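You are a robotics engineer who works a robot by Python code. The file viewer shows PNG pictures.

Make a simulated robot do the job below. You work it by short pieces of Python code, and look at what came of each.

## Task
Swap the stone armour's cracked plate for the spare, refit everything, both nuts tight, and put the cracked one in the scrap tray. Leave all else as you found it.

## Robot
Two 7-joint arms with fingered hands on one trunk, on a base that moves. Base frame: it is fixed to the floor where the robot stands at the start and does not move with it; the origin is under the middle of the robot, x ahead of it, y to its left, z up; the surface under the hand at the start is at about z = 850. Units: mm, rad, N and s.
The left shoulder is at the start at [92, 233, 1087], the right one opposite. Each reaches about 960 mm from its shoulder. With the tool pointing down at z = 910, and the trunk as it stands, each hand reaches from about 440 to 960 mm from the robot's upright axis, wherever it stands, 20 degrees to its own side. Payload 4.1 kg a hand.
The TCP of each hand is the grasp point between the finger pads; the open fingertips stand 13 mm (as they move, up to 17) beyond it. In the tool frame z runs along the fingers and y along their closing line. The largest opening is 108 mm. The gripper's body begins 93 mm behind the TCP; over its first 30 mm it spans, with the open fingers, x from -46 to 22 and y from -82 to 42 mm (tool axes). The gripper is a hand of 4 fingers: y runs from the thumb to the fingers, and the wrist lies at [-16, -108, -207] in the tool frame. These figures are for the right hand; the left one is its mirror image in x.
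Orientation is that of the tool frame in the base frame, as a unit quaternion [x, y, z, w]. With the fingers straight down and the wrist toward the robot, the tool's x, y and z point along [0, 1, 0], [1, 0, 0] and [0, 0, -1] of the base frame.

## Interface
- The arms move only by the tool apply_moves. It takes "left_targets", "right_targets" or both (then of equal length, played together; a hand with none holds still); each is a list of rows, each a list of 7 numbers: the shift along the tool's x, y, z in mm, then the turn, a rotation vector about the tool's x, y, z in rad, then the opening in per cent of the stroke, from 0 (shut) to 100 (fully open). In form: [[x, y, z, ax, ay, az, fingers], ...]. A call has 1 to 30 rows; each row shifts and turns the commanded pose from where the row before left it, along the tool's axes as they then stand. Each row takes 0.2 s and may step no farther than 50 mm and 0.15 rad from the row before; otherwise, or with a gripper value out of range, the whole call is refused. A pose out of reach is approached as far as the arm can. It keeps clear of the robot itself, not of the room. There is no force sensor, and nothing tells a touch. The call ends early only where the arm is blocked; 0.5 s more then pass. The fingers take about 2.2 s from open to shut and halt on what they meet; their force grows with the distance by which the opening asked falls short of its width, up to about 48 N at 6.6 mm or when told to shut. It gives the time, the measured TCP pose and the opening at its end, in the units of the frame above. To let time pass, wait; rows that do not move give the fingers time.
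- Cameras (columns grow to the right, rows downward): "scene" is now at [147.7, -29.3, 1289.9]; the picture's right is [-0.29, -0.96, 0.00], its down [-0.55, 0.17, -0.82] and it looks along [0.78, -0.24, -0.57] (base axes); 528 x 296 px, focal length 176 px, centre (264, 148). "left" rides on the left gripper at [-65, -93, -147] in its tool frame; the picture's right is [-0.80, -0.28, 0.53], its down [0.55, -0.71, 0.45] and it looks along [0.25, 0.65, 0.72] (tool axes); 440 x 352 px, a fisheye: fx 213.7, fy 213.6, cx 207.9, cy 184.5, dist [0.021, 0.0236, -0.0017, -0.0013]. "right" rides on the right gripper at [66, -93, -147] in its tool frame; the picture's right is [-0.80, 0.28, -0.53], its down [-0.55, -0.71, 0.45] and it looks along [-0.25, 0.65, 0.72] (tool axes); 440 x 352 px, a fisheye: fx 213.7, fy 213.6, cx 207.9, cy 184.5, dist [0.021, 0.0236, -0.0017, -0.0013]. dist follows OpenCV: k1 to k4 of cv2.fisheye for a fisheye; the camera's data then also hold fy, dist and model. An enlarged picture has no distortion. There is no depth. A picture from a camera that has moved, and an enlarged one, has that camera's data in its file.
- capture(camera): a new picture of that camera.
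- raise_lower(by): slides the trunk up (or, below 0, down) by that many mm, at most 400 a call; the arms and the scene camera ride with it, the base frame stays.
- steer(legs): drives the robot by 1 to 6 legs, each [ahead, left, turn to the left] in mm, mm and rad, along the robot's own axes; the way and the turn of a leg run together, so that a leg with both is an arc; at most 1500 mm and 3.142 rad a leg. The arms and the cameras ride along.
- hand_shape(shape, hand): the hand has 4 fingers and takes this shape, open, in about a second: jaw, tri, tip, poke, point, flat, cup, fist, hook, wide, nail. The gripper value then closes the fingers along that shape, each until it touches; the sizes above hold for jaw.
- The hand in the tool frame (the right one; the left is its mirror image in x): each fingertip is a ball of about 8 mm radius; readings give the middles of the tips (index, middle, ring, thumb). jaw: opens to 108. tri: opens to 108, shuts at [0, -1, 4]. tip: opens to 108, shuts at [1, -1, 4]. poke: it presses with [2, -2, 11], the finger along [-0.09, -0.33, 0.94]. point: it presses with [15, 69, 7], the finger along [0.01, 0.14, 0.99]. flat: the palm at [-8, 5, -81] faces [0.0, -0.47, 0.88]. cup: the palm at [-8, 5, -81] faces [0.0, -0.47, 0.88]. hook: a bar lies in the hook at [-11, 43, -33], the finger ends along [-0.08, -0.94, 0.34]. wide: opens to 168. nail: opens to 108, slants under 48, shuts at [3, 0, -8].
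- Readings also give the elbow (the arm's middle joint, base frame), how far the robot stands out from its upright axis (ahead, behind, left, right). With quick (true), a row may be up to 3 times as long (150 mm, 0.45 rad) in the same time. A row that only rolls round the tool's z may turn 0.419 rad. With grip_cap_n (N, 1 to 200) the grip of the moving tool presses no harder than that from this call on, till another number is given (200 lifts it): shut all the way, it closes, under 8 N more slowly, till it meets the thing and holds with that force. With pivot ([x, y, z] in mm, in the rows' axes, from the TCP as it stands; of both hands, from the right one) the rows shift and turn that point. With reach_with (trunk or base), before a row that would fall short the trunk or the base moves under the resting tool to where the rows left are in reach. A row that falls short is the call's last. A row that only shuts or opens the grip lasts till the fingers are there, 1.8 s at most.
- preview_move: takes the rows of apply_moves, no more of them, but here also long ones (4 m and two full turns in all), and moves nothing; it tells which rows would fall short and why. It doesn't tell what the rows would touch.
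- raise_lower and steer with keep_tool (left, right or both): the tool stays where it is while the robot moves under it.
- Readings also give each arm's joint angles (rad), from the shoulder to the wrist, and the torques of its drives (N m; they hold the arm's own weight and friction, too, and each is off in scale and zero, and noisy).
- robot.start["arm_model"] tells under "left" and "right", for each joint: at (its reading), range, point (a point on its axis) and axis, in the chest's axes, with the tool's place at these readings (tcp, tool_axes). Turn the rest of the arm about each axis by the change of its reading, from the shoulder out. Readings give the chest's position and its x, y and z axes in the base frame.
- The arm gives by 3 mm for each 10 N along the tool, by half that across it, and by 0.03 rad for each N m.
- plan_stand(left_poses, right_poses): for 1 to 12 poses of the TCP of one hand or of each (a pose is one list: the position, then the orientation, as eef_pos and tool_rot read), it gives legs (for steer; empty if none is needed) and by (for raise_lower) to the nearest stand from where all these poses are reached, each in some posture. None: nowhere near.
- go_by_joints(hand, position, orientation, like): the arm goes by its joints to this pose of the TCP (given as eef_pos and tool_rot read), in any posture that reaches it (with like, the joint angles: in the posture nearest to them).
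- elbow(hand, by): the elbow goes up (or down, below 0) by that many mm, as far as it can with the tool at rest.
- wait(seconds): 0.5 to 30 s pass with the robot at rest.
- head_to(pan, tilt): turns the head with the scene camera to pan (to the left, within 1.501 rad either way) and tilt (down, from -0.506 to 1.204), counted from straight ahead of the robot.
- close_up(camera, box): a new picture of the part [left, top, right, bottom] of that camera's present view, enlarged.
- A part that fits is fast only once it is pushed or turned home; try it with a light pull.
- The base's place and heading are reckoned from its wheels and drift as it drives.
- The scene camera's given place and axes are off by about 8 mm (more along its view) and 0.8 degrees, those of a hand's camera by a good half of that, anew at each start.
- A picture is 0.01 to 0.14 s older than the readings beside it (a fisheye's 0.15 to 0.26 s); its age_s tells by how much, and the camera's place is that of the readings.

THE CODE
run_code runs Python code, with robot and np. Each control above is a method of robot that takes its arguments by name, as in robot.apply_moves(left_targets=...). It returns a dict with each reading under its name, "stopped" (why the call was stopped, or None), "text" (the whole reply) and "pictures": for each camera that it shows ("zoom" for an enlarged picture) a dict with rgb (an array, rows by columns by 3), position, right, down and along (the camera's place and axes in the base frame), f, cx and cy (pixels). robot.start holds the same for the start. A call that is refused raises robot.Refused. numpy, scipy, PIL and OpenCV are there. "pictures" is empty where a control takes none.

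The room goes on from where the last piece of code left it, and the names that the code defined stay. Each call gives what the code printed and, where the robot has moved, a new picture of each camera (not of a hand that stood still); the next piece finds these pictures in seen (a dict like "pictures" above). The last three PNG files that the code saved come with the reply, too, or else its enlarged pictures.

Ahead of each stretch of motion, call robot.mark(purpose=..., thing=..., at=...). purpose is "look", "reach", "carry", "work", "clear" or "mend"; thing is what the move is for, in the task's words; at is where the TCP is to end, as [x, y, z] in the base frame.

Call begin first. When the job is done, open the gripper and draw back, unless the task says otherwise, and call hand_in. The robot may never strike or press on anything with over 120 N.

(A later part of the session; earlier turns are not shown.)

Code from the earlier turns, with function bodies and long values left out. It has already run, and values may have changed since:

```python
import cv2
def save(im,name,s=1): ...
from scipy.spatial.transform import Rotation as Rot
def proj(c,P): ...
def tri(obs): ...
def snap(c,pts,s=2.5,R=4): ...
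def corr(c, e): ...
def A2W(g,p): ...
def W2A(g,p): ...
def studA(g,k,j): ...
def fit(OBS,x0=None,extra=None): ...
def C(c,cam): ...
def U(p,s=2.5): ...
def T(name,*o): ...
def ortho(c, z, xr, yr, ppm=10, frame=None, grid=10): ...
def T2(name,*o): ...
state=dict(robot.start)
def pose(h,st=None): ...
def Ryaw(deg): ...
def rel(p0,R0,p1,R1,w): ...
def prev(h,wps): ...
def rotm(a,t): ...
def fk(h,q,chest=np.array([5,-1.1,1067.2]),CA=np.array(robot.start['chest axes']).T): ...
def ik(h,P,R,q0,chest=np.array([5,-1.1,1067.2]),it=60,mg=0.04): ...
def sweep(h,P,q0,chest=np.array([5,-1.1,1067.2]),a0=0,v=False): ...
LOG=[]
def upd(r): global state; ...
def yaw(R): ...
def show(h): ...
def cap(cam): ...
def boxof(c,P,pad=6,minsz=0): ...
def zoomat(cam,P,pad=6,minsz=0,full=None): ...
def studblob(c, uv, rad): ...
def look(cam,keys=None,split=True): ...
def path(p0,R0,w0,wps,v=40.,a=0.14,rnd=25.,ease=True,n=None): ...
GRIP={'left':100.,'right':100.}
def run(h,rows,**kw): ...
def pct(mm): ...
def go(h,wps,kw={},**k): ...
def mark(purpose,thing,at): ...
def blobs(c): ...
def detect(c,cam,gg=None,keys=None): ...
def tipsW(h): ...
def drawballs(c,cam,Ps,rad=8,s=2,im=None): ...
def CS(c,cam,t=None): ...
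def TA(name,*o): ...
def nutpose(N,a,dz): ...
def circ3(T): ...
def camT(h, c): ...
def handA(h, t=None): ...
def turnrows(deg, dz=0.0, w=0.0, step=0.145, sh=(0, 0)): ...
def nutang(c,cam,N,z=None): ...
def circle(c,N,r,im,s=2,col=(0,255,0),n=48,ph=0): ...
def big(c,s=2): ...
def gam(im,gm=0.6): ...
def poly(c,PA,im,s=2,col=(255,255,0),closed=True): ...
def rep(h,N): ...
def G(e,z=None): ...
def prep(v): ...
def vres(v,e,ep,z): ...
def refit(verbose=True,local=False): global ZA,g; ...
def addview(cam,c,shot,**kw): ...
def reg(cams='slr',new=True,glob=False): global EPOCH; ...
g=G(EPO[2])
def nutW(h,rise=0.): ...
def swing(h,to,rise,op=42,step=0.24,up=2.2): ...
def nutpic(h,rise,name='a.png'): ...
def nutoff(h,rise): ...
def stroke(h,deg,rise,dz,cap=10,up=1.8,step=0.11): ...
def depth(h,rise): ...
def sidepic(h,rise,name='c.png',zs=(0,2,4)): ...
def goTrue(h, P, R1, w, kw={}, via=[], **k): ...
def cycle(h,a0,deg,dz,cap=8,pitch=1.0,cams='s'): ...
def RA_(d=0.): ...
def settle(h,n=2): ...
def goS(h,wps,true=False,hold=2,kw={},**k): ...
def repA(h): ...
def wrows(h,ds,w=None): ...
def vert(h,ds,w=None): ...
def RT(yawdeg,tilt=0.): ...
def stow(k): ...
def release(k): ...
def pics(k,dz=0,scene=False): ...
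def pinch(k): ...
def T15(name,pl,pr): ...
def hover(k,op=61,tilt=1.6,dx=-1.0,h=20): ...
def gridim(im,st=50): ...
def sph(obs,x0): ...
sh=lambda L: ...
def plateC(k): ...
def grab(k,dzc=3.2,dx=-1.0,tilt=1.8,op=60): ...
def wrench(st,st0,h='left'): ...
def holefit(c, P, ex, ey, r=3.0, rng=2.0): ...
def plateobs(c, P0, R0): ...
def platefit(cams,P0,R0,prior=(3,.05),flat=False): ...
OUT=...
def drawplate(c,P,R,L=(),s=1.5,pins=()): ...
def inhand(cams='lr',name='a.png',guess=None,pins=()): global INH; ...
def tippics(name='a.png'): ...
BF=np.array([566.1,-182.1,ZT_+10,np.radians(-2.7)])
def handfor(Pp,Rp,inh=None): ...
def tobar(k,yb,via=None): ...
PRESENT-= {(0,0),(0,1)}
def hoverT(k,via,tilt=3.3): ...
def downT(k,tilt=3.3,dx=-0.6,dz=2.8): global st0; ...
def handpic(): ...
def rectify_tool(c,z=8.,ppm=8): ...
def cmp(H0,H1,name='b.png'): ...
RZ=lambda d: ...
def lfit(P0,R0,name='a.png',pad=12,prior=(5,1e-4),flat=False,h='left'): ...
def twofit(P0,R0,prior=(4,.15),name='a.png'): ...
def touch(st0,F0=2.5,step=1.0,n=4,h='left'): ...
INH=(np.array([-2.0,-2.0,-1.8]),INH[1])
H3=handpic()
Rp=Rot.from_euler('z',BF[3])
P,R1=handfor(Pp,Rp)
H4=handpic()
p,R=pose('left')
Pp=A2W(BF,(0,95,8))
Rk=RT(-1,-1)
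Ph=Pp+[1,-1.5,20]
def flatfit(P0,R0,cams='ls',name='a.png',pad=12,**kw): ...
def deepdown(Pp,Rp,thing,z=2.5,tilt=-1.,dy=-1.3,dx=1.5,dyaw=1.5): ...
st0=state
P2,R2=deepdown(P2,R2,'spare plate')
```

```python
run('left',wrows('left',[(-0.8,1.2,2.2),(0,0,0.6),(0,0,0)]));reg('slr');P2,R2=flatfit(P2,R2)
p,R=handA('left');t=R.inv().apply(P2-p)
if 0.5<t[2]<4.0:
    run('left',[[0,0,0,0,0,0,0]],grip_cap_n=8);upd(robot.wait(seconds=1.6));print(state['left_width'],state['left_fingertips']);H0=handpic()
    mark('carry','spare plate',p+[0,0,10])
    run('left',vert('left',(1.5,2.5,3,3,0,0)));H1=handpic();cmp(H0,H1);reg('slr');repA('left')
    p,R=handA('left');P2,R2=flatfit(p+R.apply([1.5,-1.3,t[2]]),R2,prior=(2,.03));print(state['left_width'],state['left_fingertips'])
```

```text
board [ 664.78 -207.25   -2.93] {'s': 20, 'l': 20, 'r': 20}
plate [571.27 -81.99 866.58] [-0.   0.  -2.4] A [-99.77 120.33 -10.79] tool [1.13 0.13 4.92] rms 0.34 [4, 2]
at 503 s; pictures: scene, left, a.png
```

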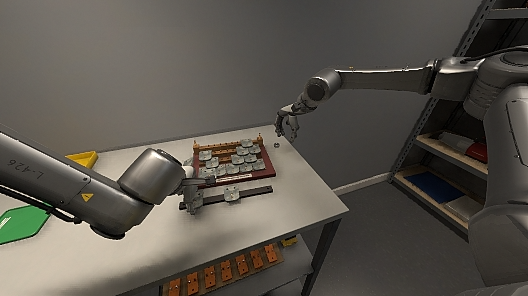

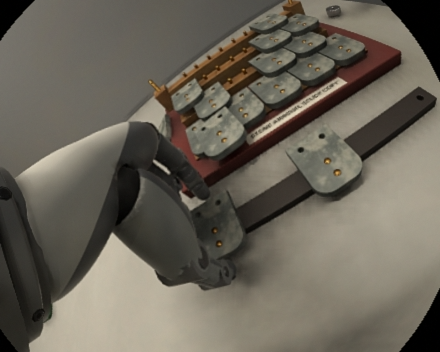

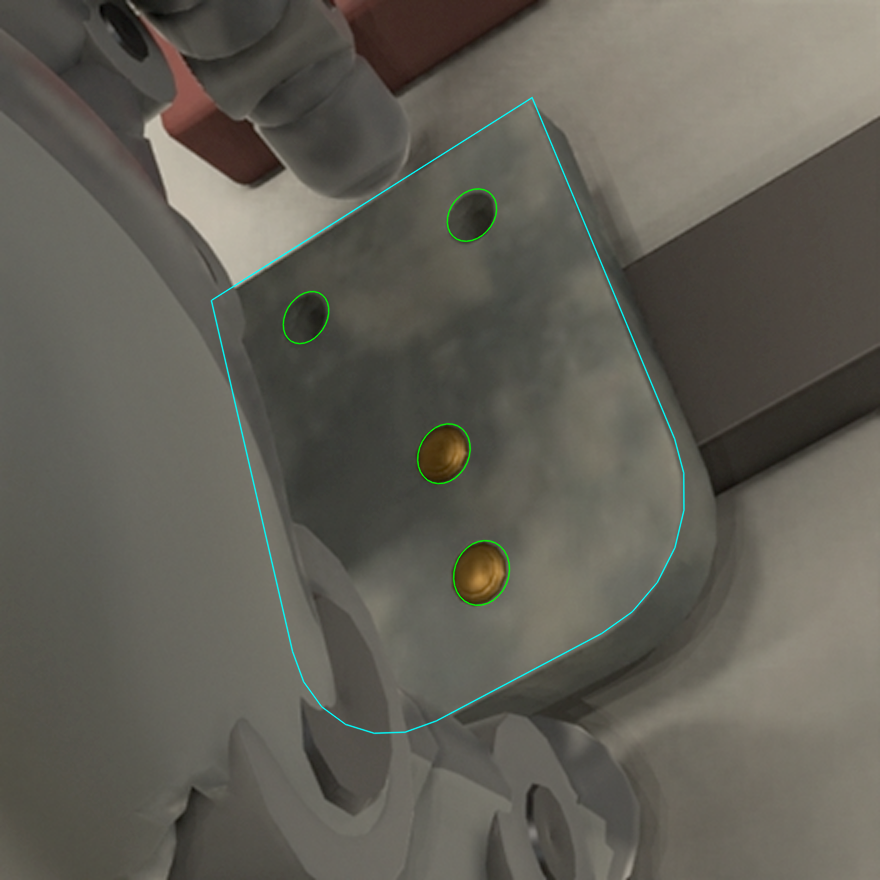

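```python
def toolfit(P0,R0,n=2,prior=(20,.01)):
    out=[]
    for i in range(n):
        c=C(zoomat('l',P0+R0.apply(OUT),pad=6+3*i),'l');P1,R1,O,rms=platefit([c],P0,R0,prior=prior);p,R=pose('left');out.append(R.inv().apply(P1-p))
    print('toolfit',np.round(out,2).tolist(),len(O[0][1]));return np.mean(out,0)
toolfit(P2,R2,3)
for s in LOG[-3:]:print(s['time'],s['left_eef_pos'],fk('left',np.array(s['left_joint angles']))[0],s['chest position'])
```

```text
toolfit [[1.1, -0.25, 4.5], [0.94, -0.43, 4.16], [1.15, -0.07, 4.66]] 4
500.1 [571.5, -88.9, 887.9] [529.05  60.83 890.86] [44.0, -150.7, 1066.3]
502.1 [573.2, -85.7, 865.2] [530.42  66.29 870.12] [44.0, -150.7, 1066.5]
502.9 [572.2, -83.7, 869.7] [529.7   67.08 873.43] [44.0, -150.8, 1066.5]
at 503 s; pictures: 1603_zoom.png, 1605_zoom.png, 1607_zoom.png
```

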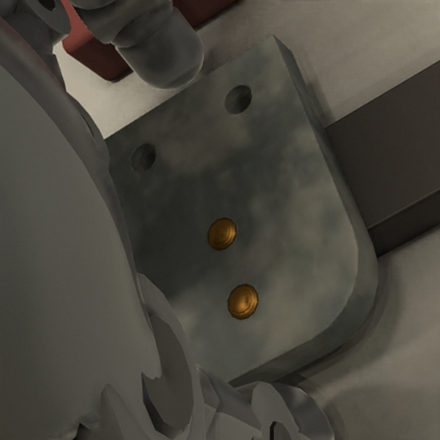

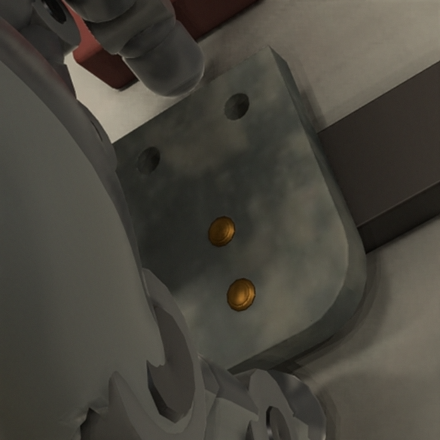

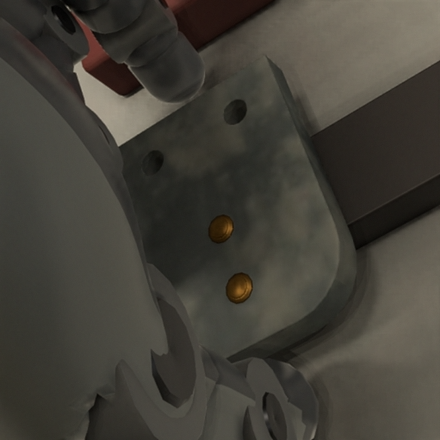

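```python
def fkp(st=None,h='left'):return fk(h,np.array((st or state)[h+'_joint angles']))[0]
def grab(P2,R2,thing,cap=8,lift=(1.5,2.5,3,3,0,0)):
    global H0,H1
    run('left',[[0,0,0,0,0,0,0]],grip_cap_n=cap);upd(robot.wait(seconds=1.6));print(state['left_width'],state['left_fingertips']);H0=handpic();f0=fkp()
    mark('carry',thing,pose('left')[0]+[0,0,sum(lift)])
    run('left',vert('left',lift));H1=handpic();cmp(H0,H1);reg('slr');repA('left');print(state['left_width'],state['left_fingertips'])
    return flatfit(P2+fkp()-f0,R2,prior=(2,.03))
f0=fkp();run('left',wrows('left',[(0.4,0,-1.4),(0,0,-0.7),(0,0,0)]));print(fkp()-f0);t=toolfit(P2,R2)
if t[2]<3.8:P2,R2=grab(P2,R2,'spare plate');toolfit(P2,R2)
```

```text
[ 0.91 -0.01 -3.02]
toolfit [[0.33, -2.57, 1.75], [0.37, -2.51, 1.79]] 4
51.9 [[0.4, 30.9, 3.8], [9.0, -2.7, -63.6], [27.6, -5.6, -71.2], [5.2, -35.2, 3.4]]
board [ 664.36 -207.58   -2.89] {'s': 20, 'l': 20, 'r': 20}
true A [-97.44 121.81   0.94] yaw rel 1.98 tilt [ 1.33 -0.09] | read A [-96.67 120.45  -0.07] w 51.3 tau [19.71, 3.84, 6.48, -1.59, -1.32, -0.46, 0.08]
51.3 [[0.4, 30.9, 3.8], [9.0, -2.7, -63.6], [27.6, -5.6, -71.2], [5.2, -35.2, 3.4]]
plate [569.64 -82.6  877.54] [ 0.23  0.56 -2.33] A [-100.92  120.03    0.18] tool [-1.65 -3.55  0.69] rms 0.15 [4, 1]
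toolfit [[-1.39, -3.16, 1.24], [-1.09, -2.75, 1.94]] 4
at 508 s; pictures: scene, left, b.png, a.png
```

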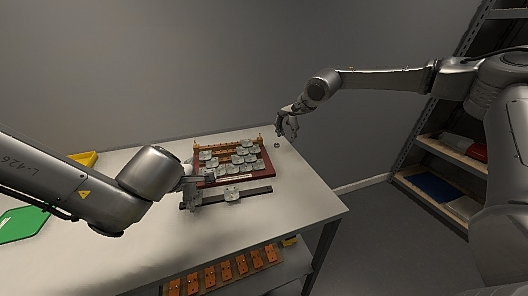

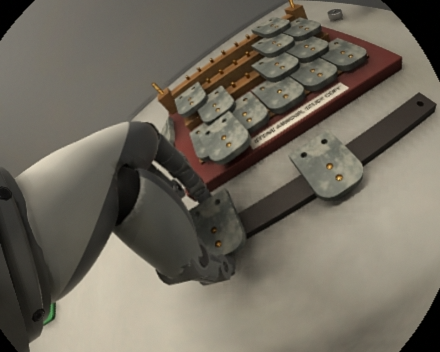

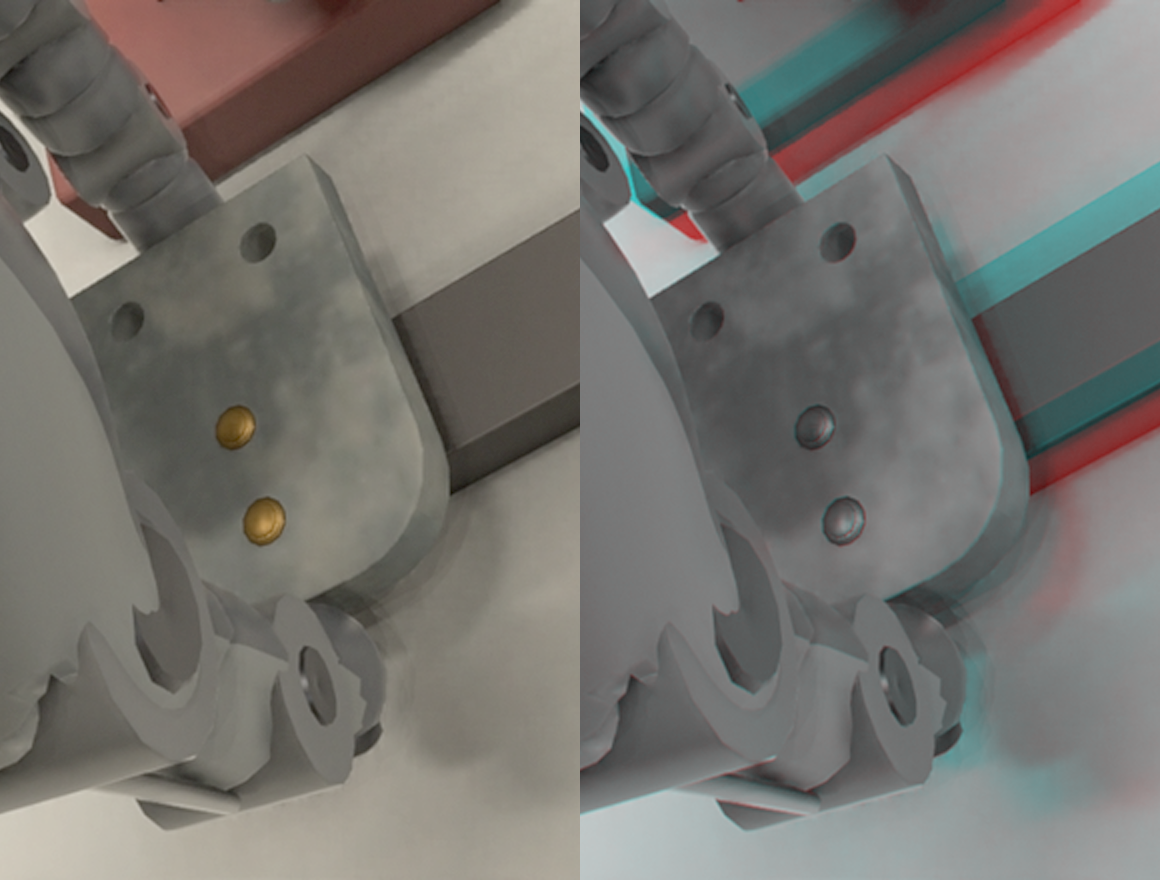

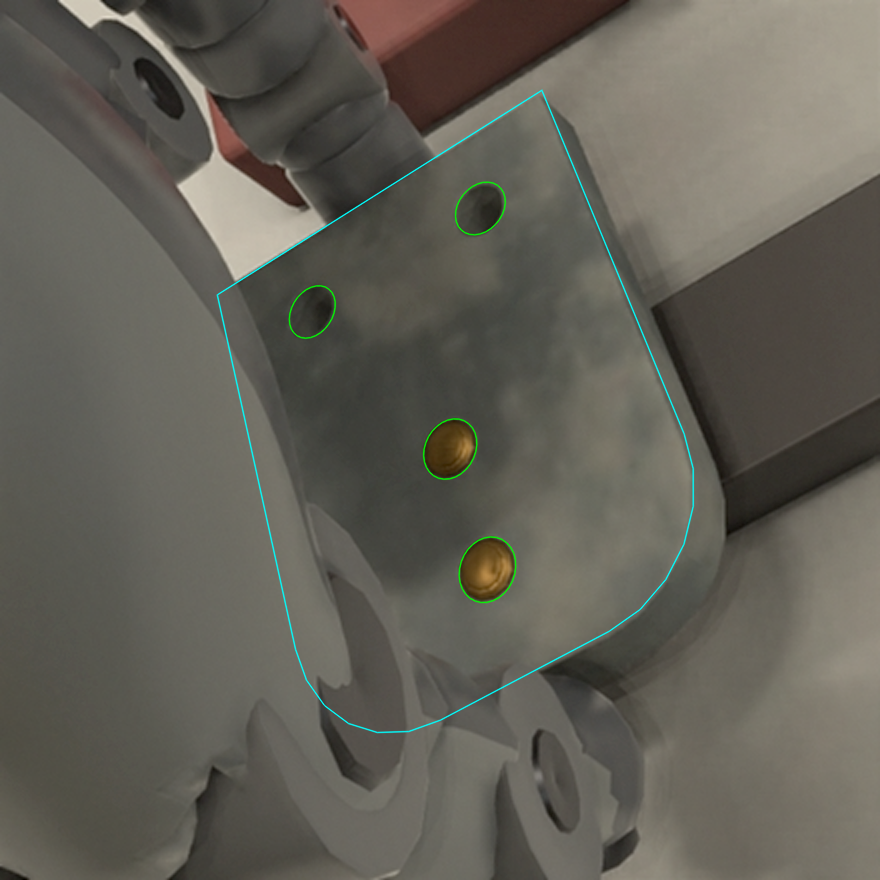

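```python
def pinsA(k):
    PC=plateC(k);return np.array([PC+[18.9,11,-1.1],PC+[18.9,-11,-1.1]])
def drawpins(c,pa,s=1.5,im=None):
    im=gam(big(c,s),.7) if im is None else im;t=np.linspace(0,2*np.pi,30);D=np.stack([np.cos(t),np.sin(t),0*t],1)
    for Q in pa:
        for dz,r,col in ((0,1.2,(255,0,255)),(-7,2,(0,255,255))):
            cv2.polylines(im,[(((proj(c,A2W(g,Q+[0,0,dz]+r*D))+.5)*s-.5)*16).astype(np.int32)],True,col,1,cv2.LINE_AA,4)
    return im
k=(1,1);pa=pinsA(k);print(pa)
cc={cam:CS(zoomat(cam,A2W(g,np.vstack([pa,pa-[0,0,7]])),pad=4),cam) for cam in 'slr'}
save(drawpins(cc['r'],pa,2),'a.png');save(drawpins(cc['s'],pa,2),'b.png');save(drawpins(cc['l'],pa,2),'c.png')
```

```text
[[61.6  34.    7.02]
 [61.6  12.    7.02]]
at 508 s; pictures: a.png, b.png, c.png
```

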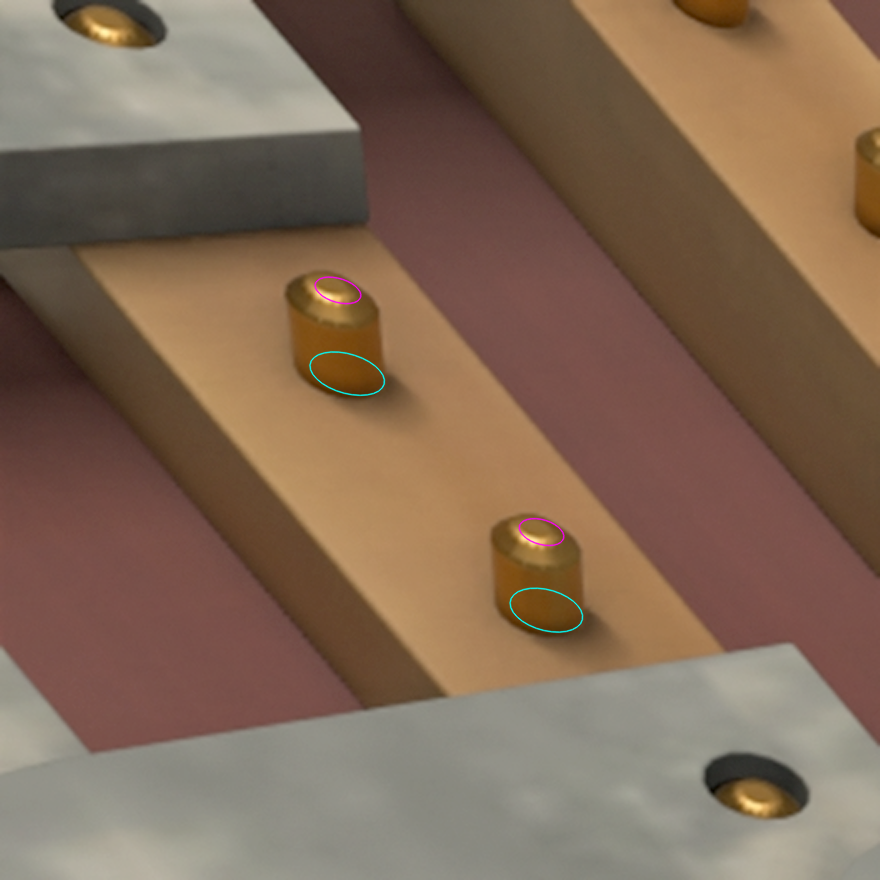

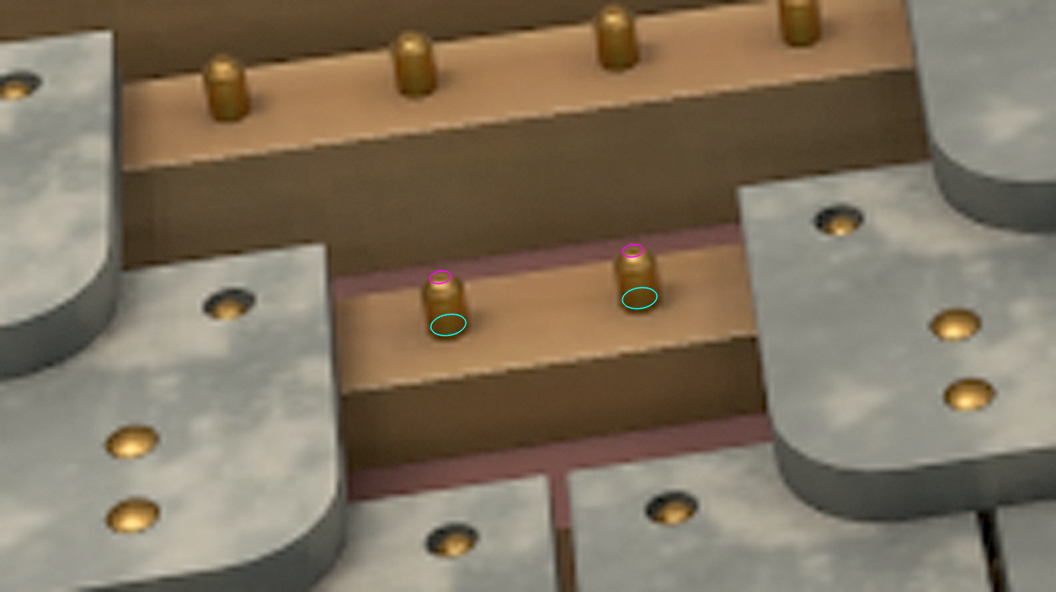

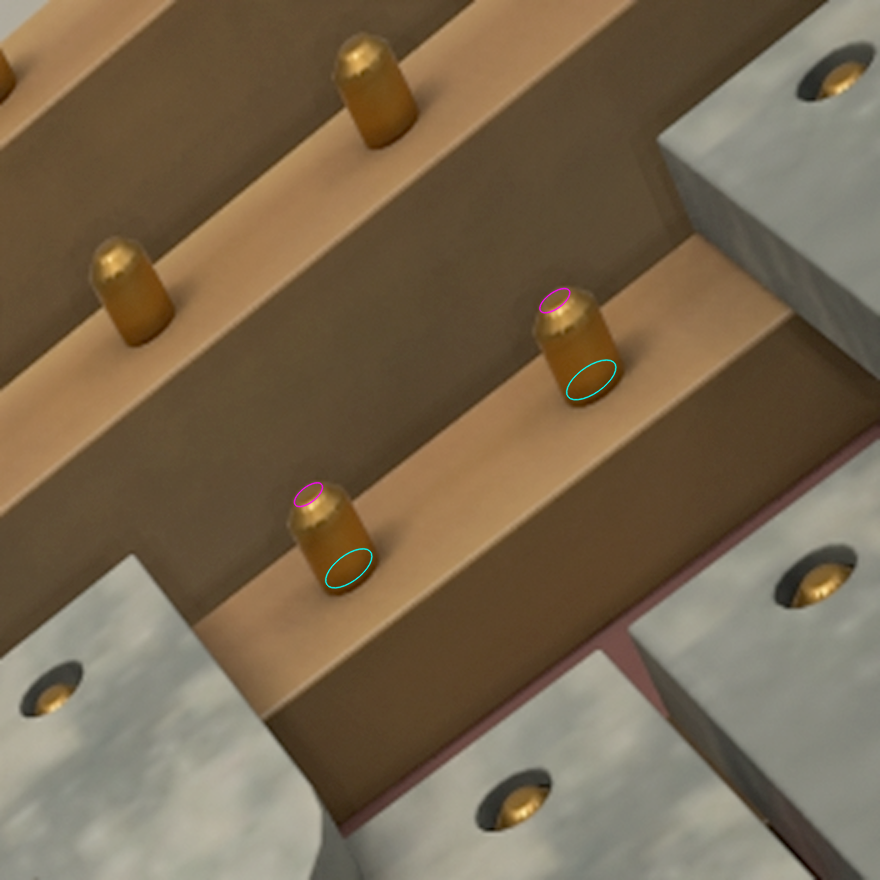

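```python
def pinsA(k):
    PC=plateC(k);return np.array([PC+[18.65,11,-1.1],PC+[18.65,-11,-1.1]])
def holeerr(k,cams='lr',name='a.png'):
    global PPOSE,INH
    reg('slr');p,R=handA('left');P0=p+R.apply(INH[0]);R0=R*INH[1]
    cs=[CS(zoomat(cam,P0+R0.apply(OUT),pad=9),cam) for cam in cams]
    P1,R1,O,rms=platefit(cs,P0,R0,prior=(3,.08));INH=(R.inv().apply(P1-p),R.inv()*R1);PPOSE=(P1,R1)
    hb=W2A(g,P1+R1.apply([[18.9,11,-8],[18.9,-11,-8]]));e=hb-pinsA(k);eA=(Rot.from_euler('z',-g[3])*R1).as_euler('xyz',degrees=True)
    print('hole-pin',e.round(2).tolist(),'rpy',eA.round(2),'centre-seat',(W2A(g,P1)-plateC(k)).round(2),'inh',INH[0].round(2),'rms %.2f'%rms,[len(L) for c,L in O],'w',state['left_width'])
    ims=[drawplate(c,P1,R1,L,pins=A2W(g,pinsA(k))) for c,L in O];save(np.hstack([i for i in ims if i.shape[0]==660]),name);return e,eA
def seatpose(k,dz,pitch=4.0):
    Rp=Rot.from_euler('z',g[3])*Rot.from_euler('y',pitch,degrees=True);hb=A2W(g,pinsA(k).mean(0)+[0,0,dz])
    return handfor(hb-Rp.apply([18.9,0,-8]),Rp)
p,R=handA('left');INH=(np.array([-1.3,-3.0,1.5]),R.inv()*R2)
P,R1=seatpose(k,7);print(W2A(g,P),yaw(R1),R1.apply([0,0,1])*57.3);mark('carry','spare plate',P+[0,0,-12])
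pA=W2A(g,P)
goS('left',[(A2W(g,(-92,108,30)),R,0),(A2W(g,(-35,48,38)),R1,0),(A2W(g,pA+[-3,0,15]),R1,0),(P+[0,0,6],R1,0),(P,R1,0)],true=True,v=15,rnd=15,hold=2)
H2=handpic();cmp(H1,H2);e,eA=holeerr(k)
```

```text
[46.07 24.38 24.7 ] -1.466715986612995 [ -2.11  -0.17 -57.26]
board [ 664.41 -206.89   -2.89] {'s': 19, 'l': 14, 'r': 18}
hole-pin [[0.97, -1.28, 7.11], [1.0, -1.27, 6.62]] rpy [1.3  3.54 0.15] centre-seat [ 1.26 -1.5  14.91] inh [ 0.54 -2.57  1.98] rms 0.19 [4, 4] w 50.1
at 512 s; pictures: scene, left, b.png, a.png
```

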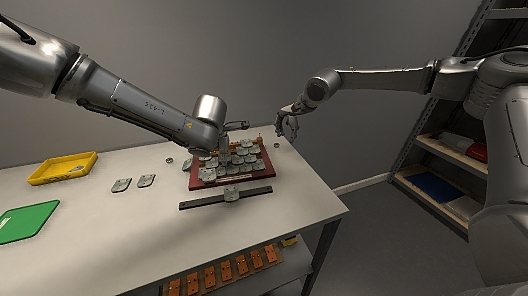

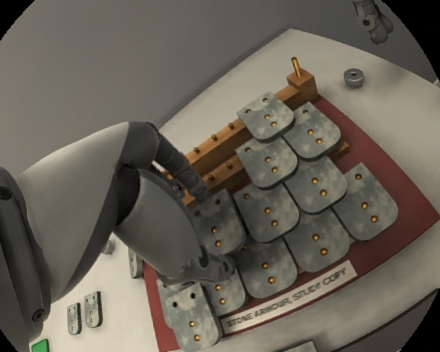

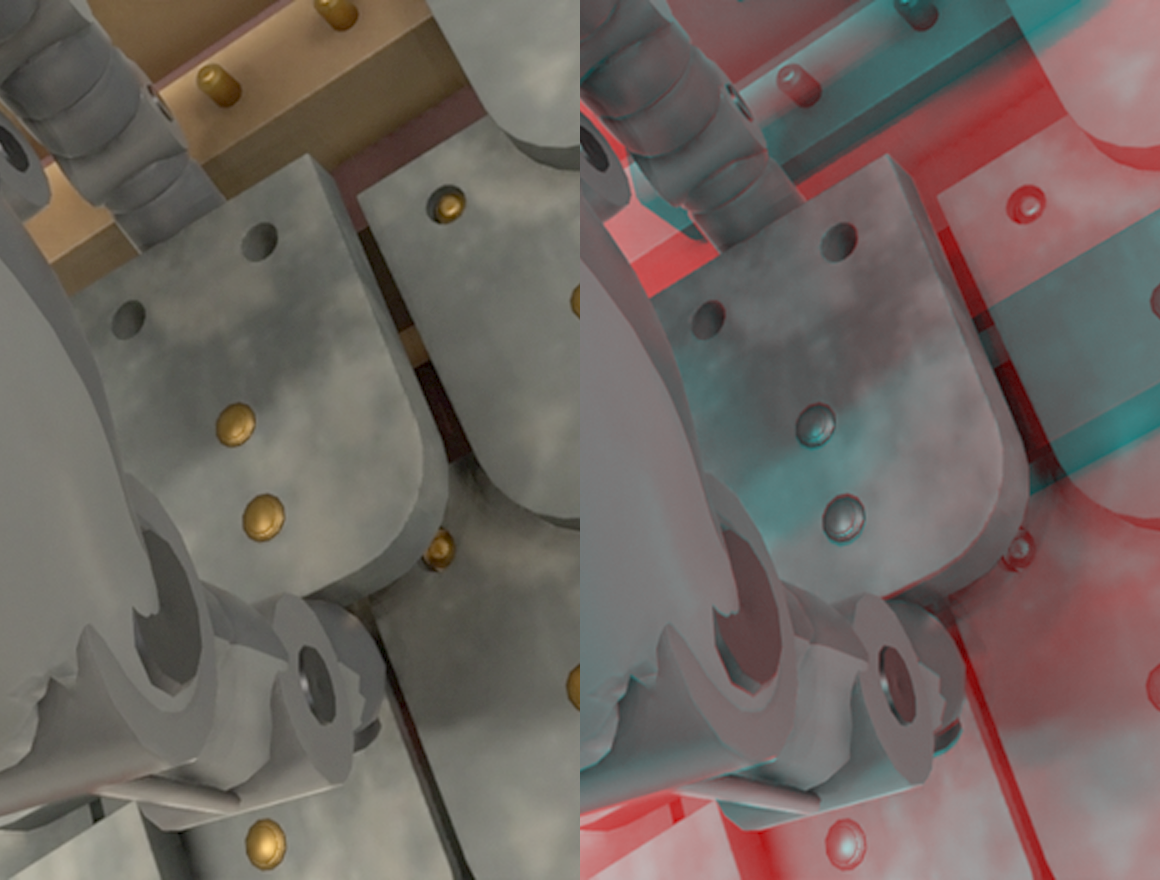

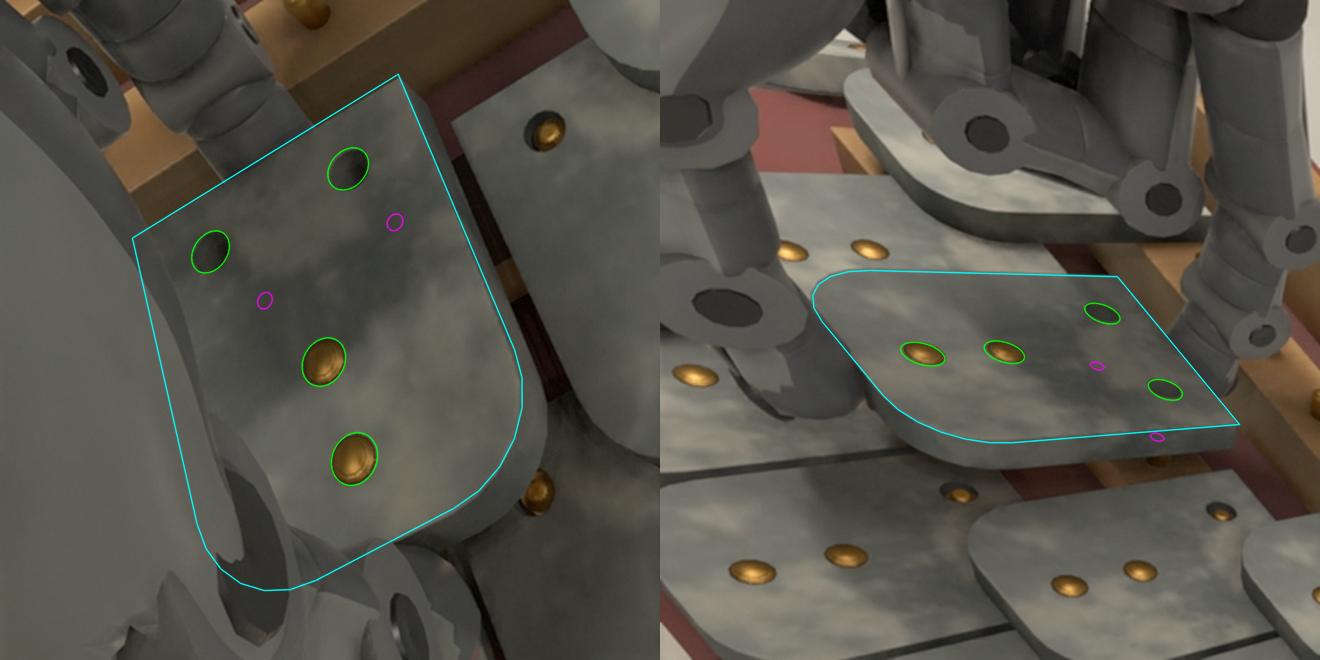

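```python
def nudge(dA,rotA=(0,0,0),n=3,about=None,hold=2):
    p,R=pose('left');d=RZ(dA);dR=Rot.from_rotvec(RZ(np.radians(rotA)))
    if about is None:about=p+R.apply(INH[0]+INH[1].apply([18.9,0,-8]))
    P=about+d+dR.apply(p-about);w=GRIP['left']
    rows=path(p,R,w,[(P,dR*R,w)],n=n);return run('left',rows+[[0,0,0,0,0,0,w]]*hold)
m=e.mean(0);nudge([-m[0],-m[1],-(m[2]-2.6)],[-eA[0]*0.8,0,0]);e,eA=holeerr(k);st0=state
```

```text
board [ 664.2  -207.45   -2.92] {'s': 18, 'l': 14, 'r': 18}
hole-pin [[0.02, 0.46, 2.81], [0.05, 0.46, 2.68]] rpy [0.35 4.04 0.1 ] centre-seat [ 0.4   0.38 10.96] inh [-1.88 -1.7   0.97] rms 0.18 [4, 4] w 50.1
at 514 s; pictures: scene, left, a.png
```

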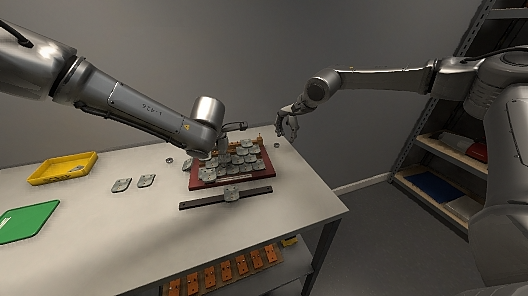

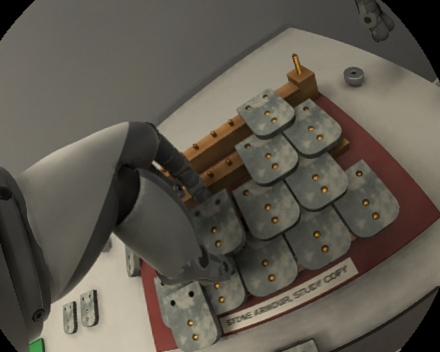

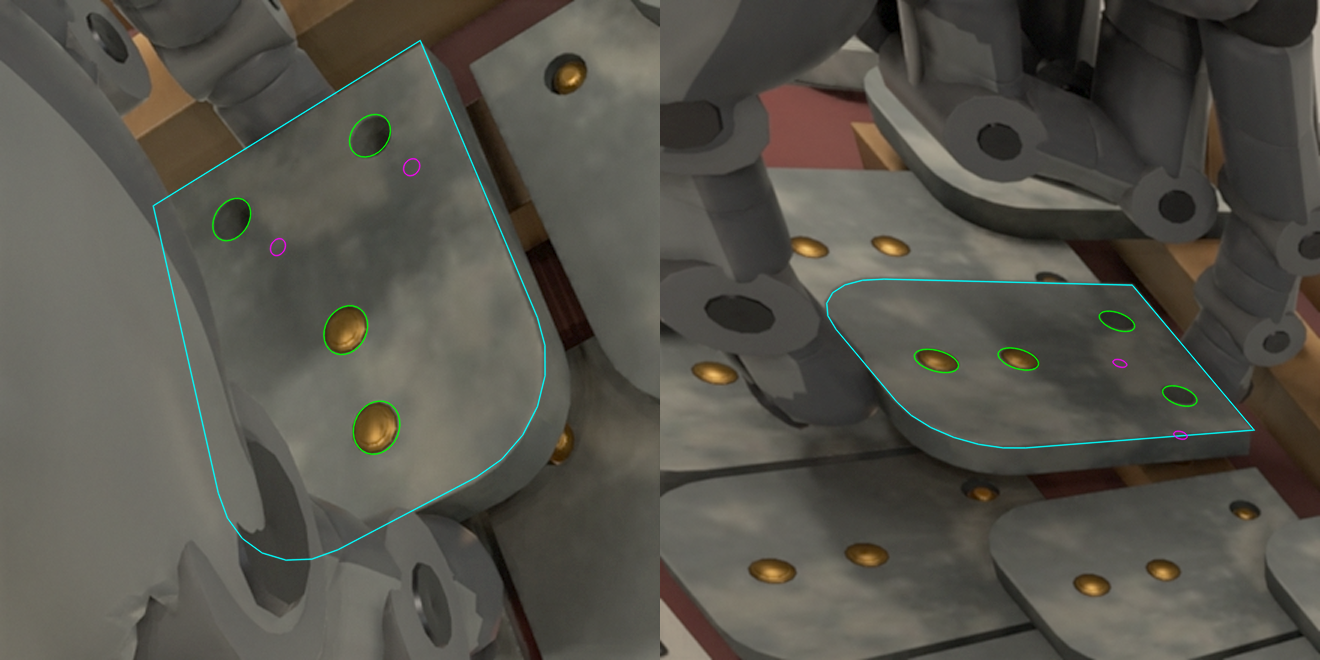

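```python
nudge([0,-0.3,-7.5],n=6);e,eA=holeerr(k);print(wrench(state,st0));H3=handpic();cmp(H2,H3)
```

```text
board [ 664.24 -206.85   -2.88] {'s': 18, 'l': 14, 'r': 18}
hole-pin [[-0.26, -0.13, -3.68], [-0.47, -0.13, -4.1]] rpy [ 1.1   3.89 -0.46] centre-seat [-0.03 -0.13  4.27] inh [ 0.88 -2.29  0.95] rms 0.22 [4, 4] w 50.1
[(-45, array([-0.9,  0.7, -2.4]), 1.12), (-20, array([-0.8,  0.7, -2.3]), 1.21), (0, array([-0.8,  0.7, -2.1]), 1.31), (20, array([-0.8,  0.7, -2. ]), 1.42), (45, array([-0.7,  0.6, -1.9]), 1.57)]
at 516 s; pictures: scene, left, a.png, b.png
```

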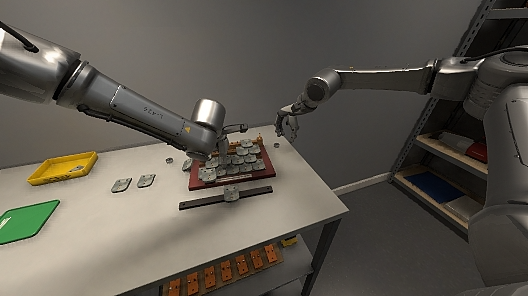

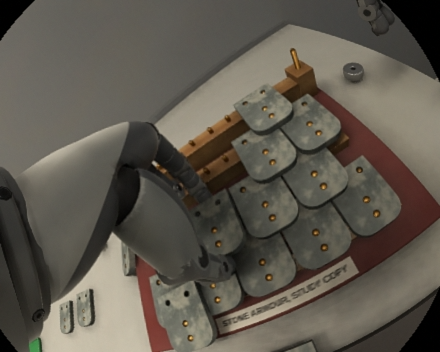

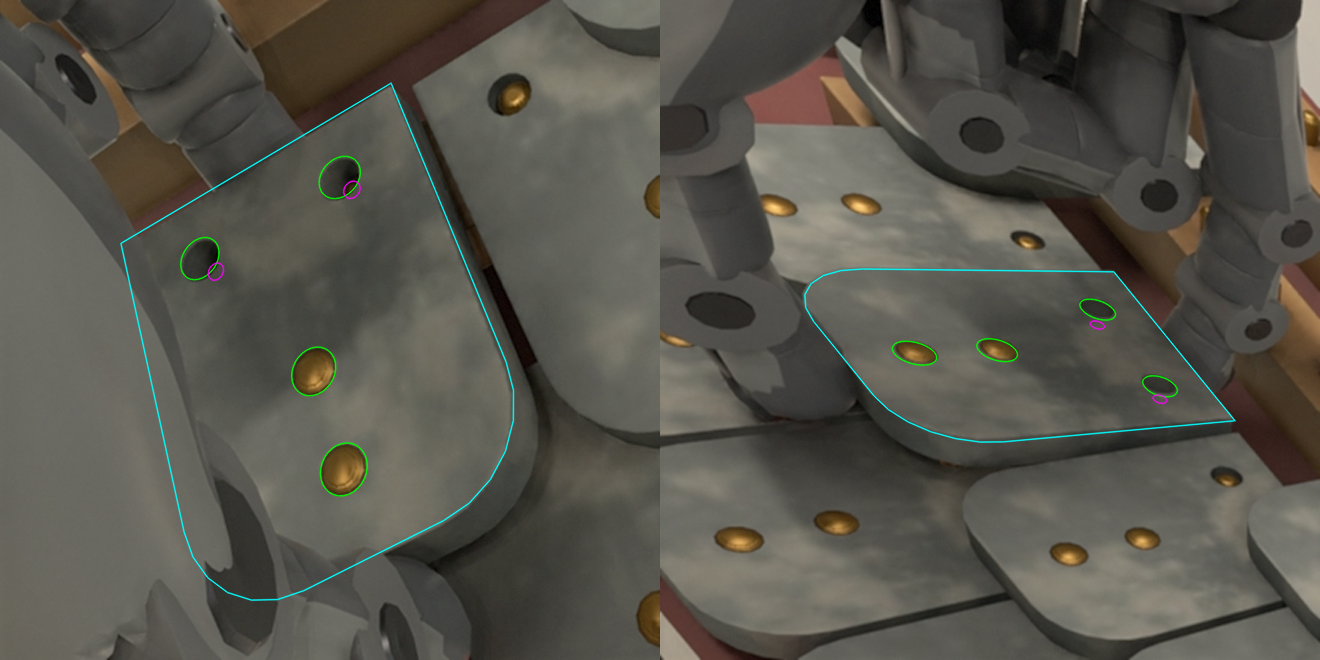

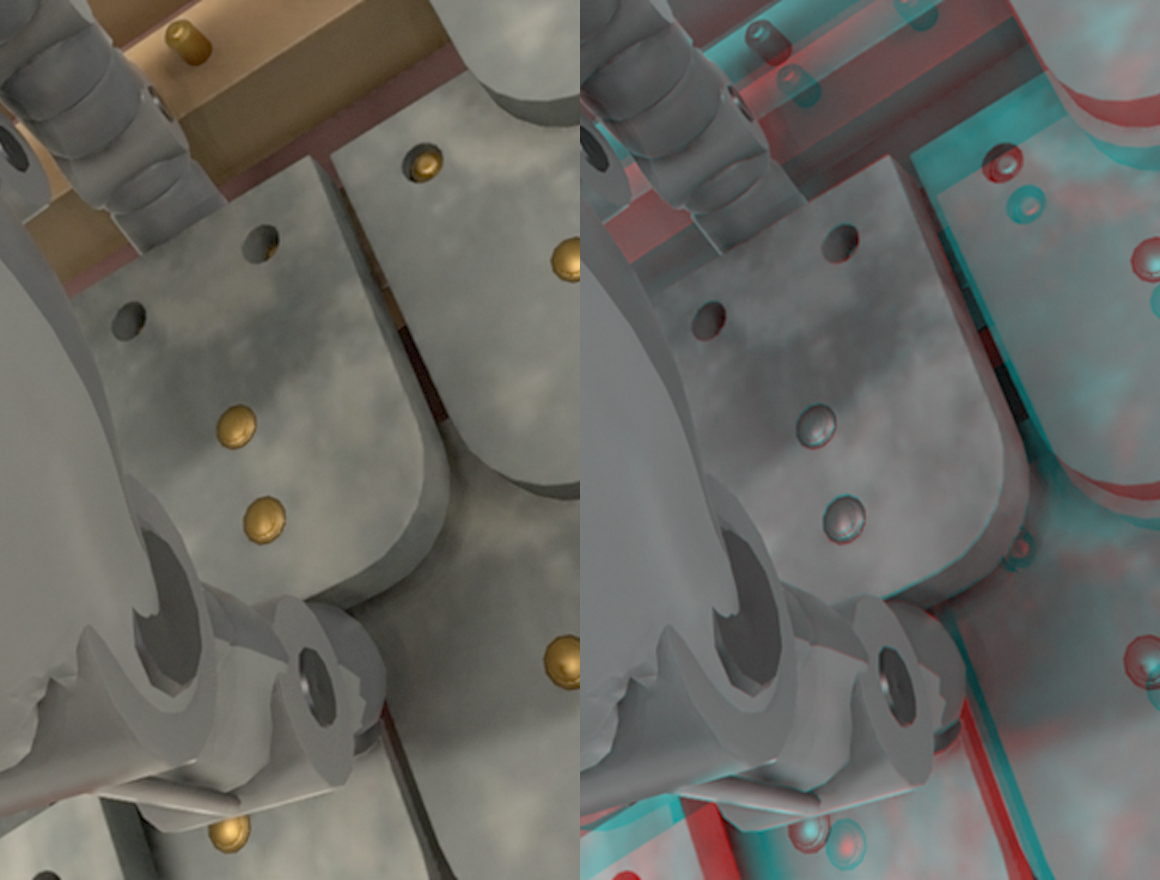

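```python
def letgo(k,thing,w=60.5):
    mark('clear',thing,pose('left')[0])
    run('left',vert('left',(-1.0,))+[[0,0,0,0,0,0,pct(w)],[0,0,0,0,0,0,pct(w)]])
    reg('slr');P0=A2W(g,plateC(k));R0=Rot.from_euler('z',g[3])
    cs=[CS(zoomat(cam,P0+R0.apply(OUT),pad=9),cam) for cam in 'lr'];P1,R1,O,rms=platefit(cs,P0,R0,prior=(3,.08))
    print('centre-seat',(W2A(g,P1)-plateC(k)).round(2),'rpy',(R0.inv()*R1).as_euler('xyz',degrees=True),'rms %.2f'%rms,[len(L) for c,L in O],state['left_width'])
    save(np.hstack([drawplate(c,P1,R1,L) for c,L in O]),'a.png')
letgo(k,'spare plate')
```

```text
board [ 664.22 -207.35   -2.9 ] {'s': 18, 'l': 14, 'r': 18}
centre-seat [-0.22 -0.26 -0.01] rpy [0.09 0.33 0.23] rms 0.19 [4, 4] 61.5
at 517 s; pictures: scene, left, a.png
```

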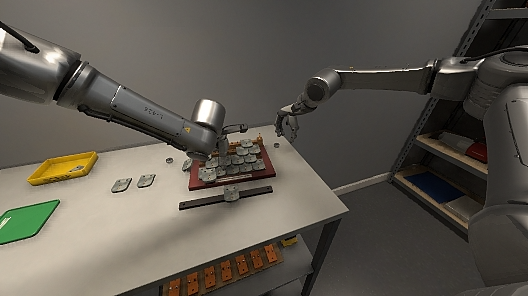

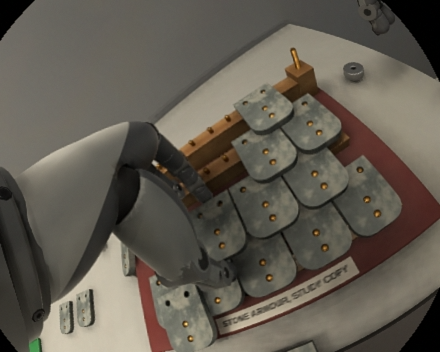

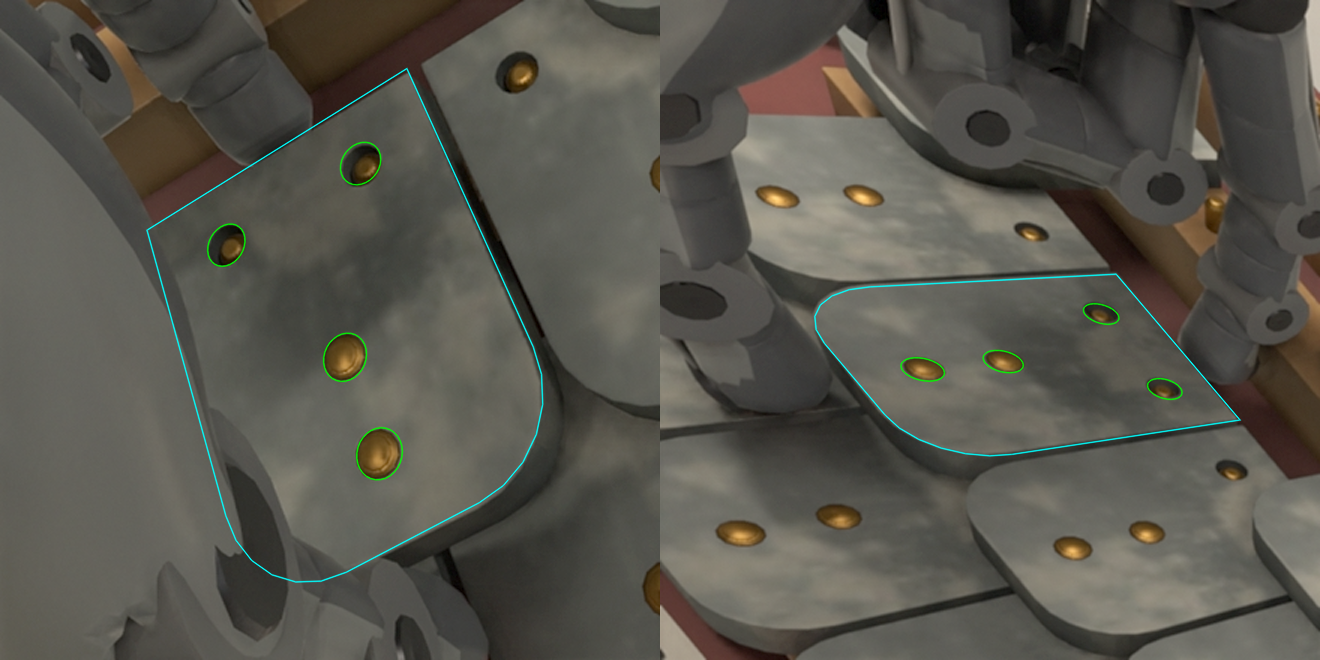

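```python
PRESENT.add((1,1))
P0=A2W(g,(-22,77,8.3));R0=Rot.from_euler('z',g[3])
cs=[CS(zoomat(cam,P0+R0.apply(OUT),pad=9),cam) for cam in 'ls'];P21,R21,O,rms=platefit(cs,P0,R0,prior=(2,.05))
print(W2A(g,P21),(R0.inv()*R21).as_euler('xyz',degrees=True),rms,[len(L) for c,L in O])
save(drawplate(O[0][0],P21,R21,O[0][1],s=2),'a.png');save(drawplate(O[1][0],P21,R21,O[1][1],s=2),'b.png')
for yw in (-93,87):
    r=prev('left',[(A2W(g,(30,30,45)),RT(yw*.2,0)),(A2W(g,(-20,70,40)),RT(yw*.8,0)),(A2W(g,(-27,77,12)),RT(yw,0)),(A2W(g,(-60,85,35)),RT(yw,0)),(A2W(BF,(-5,90,14)),RT(yw,0))]);print(yw,r['text'][:300])
save(gam(ortho(cs[0],0,(-70,40),(20,135),ppm=7,grid=10),.7),'c.png')
```

```text
[-19.63  77.65   7.5 ] [ 0.47 -0.93  5.2 ] 0.13826001330189816 [4, 4]
-93 every row is in reach
left fingertips at the last pose, as now bent (base frame): [[563.0, -127.0, 866.0], [573.0, -90.0, 935.0], [591.0, -88.0, 942.0], [571.0, -51.0, 867.0]]
87 every row is in reach
left fingertips at the last pose, as now bent (base frame): [[566.0, -58.0, 865.0], [555.0, -93.0, 935.0], [537.0, -95.0, 941.0], [558.0, -134.0, 868.0]]
at 517 s; pictures: scene, a.png, b.png, c.png
```

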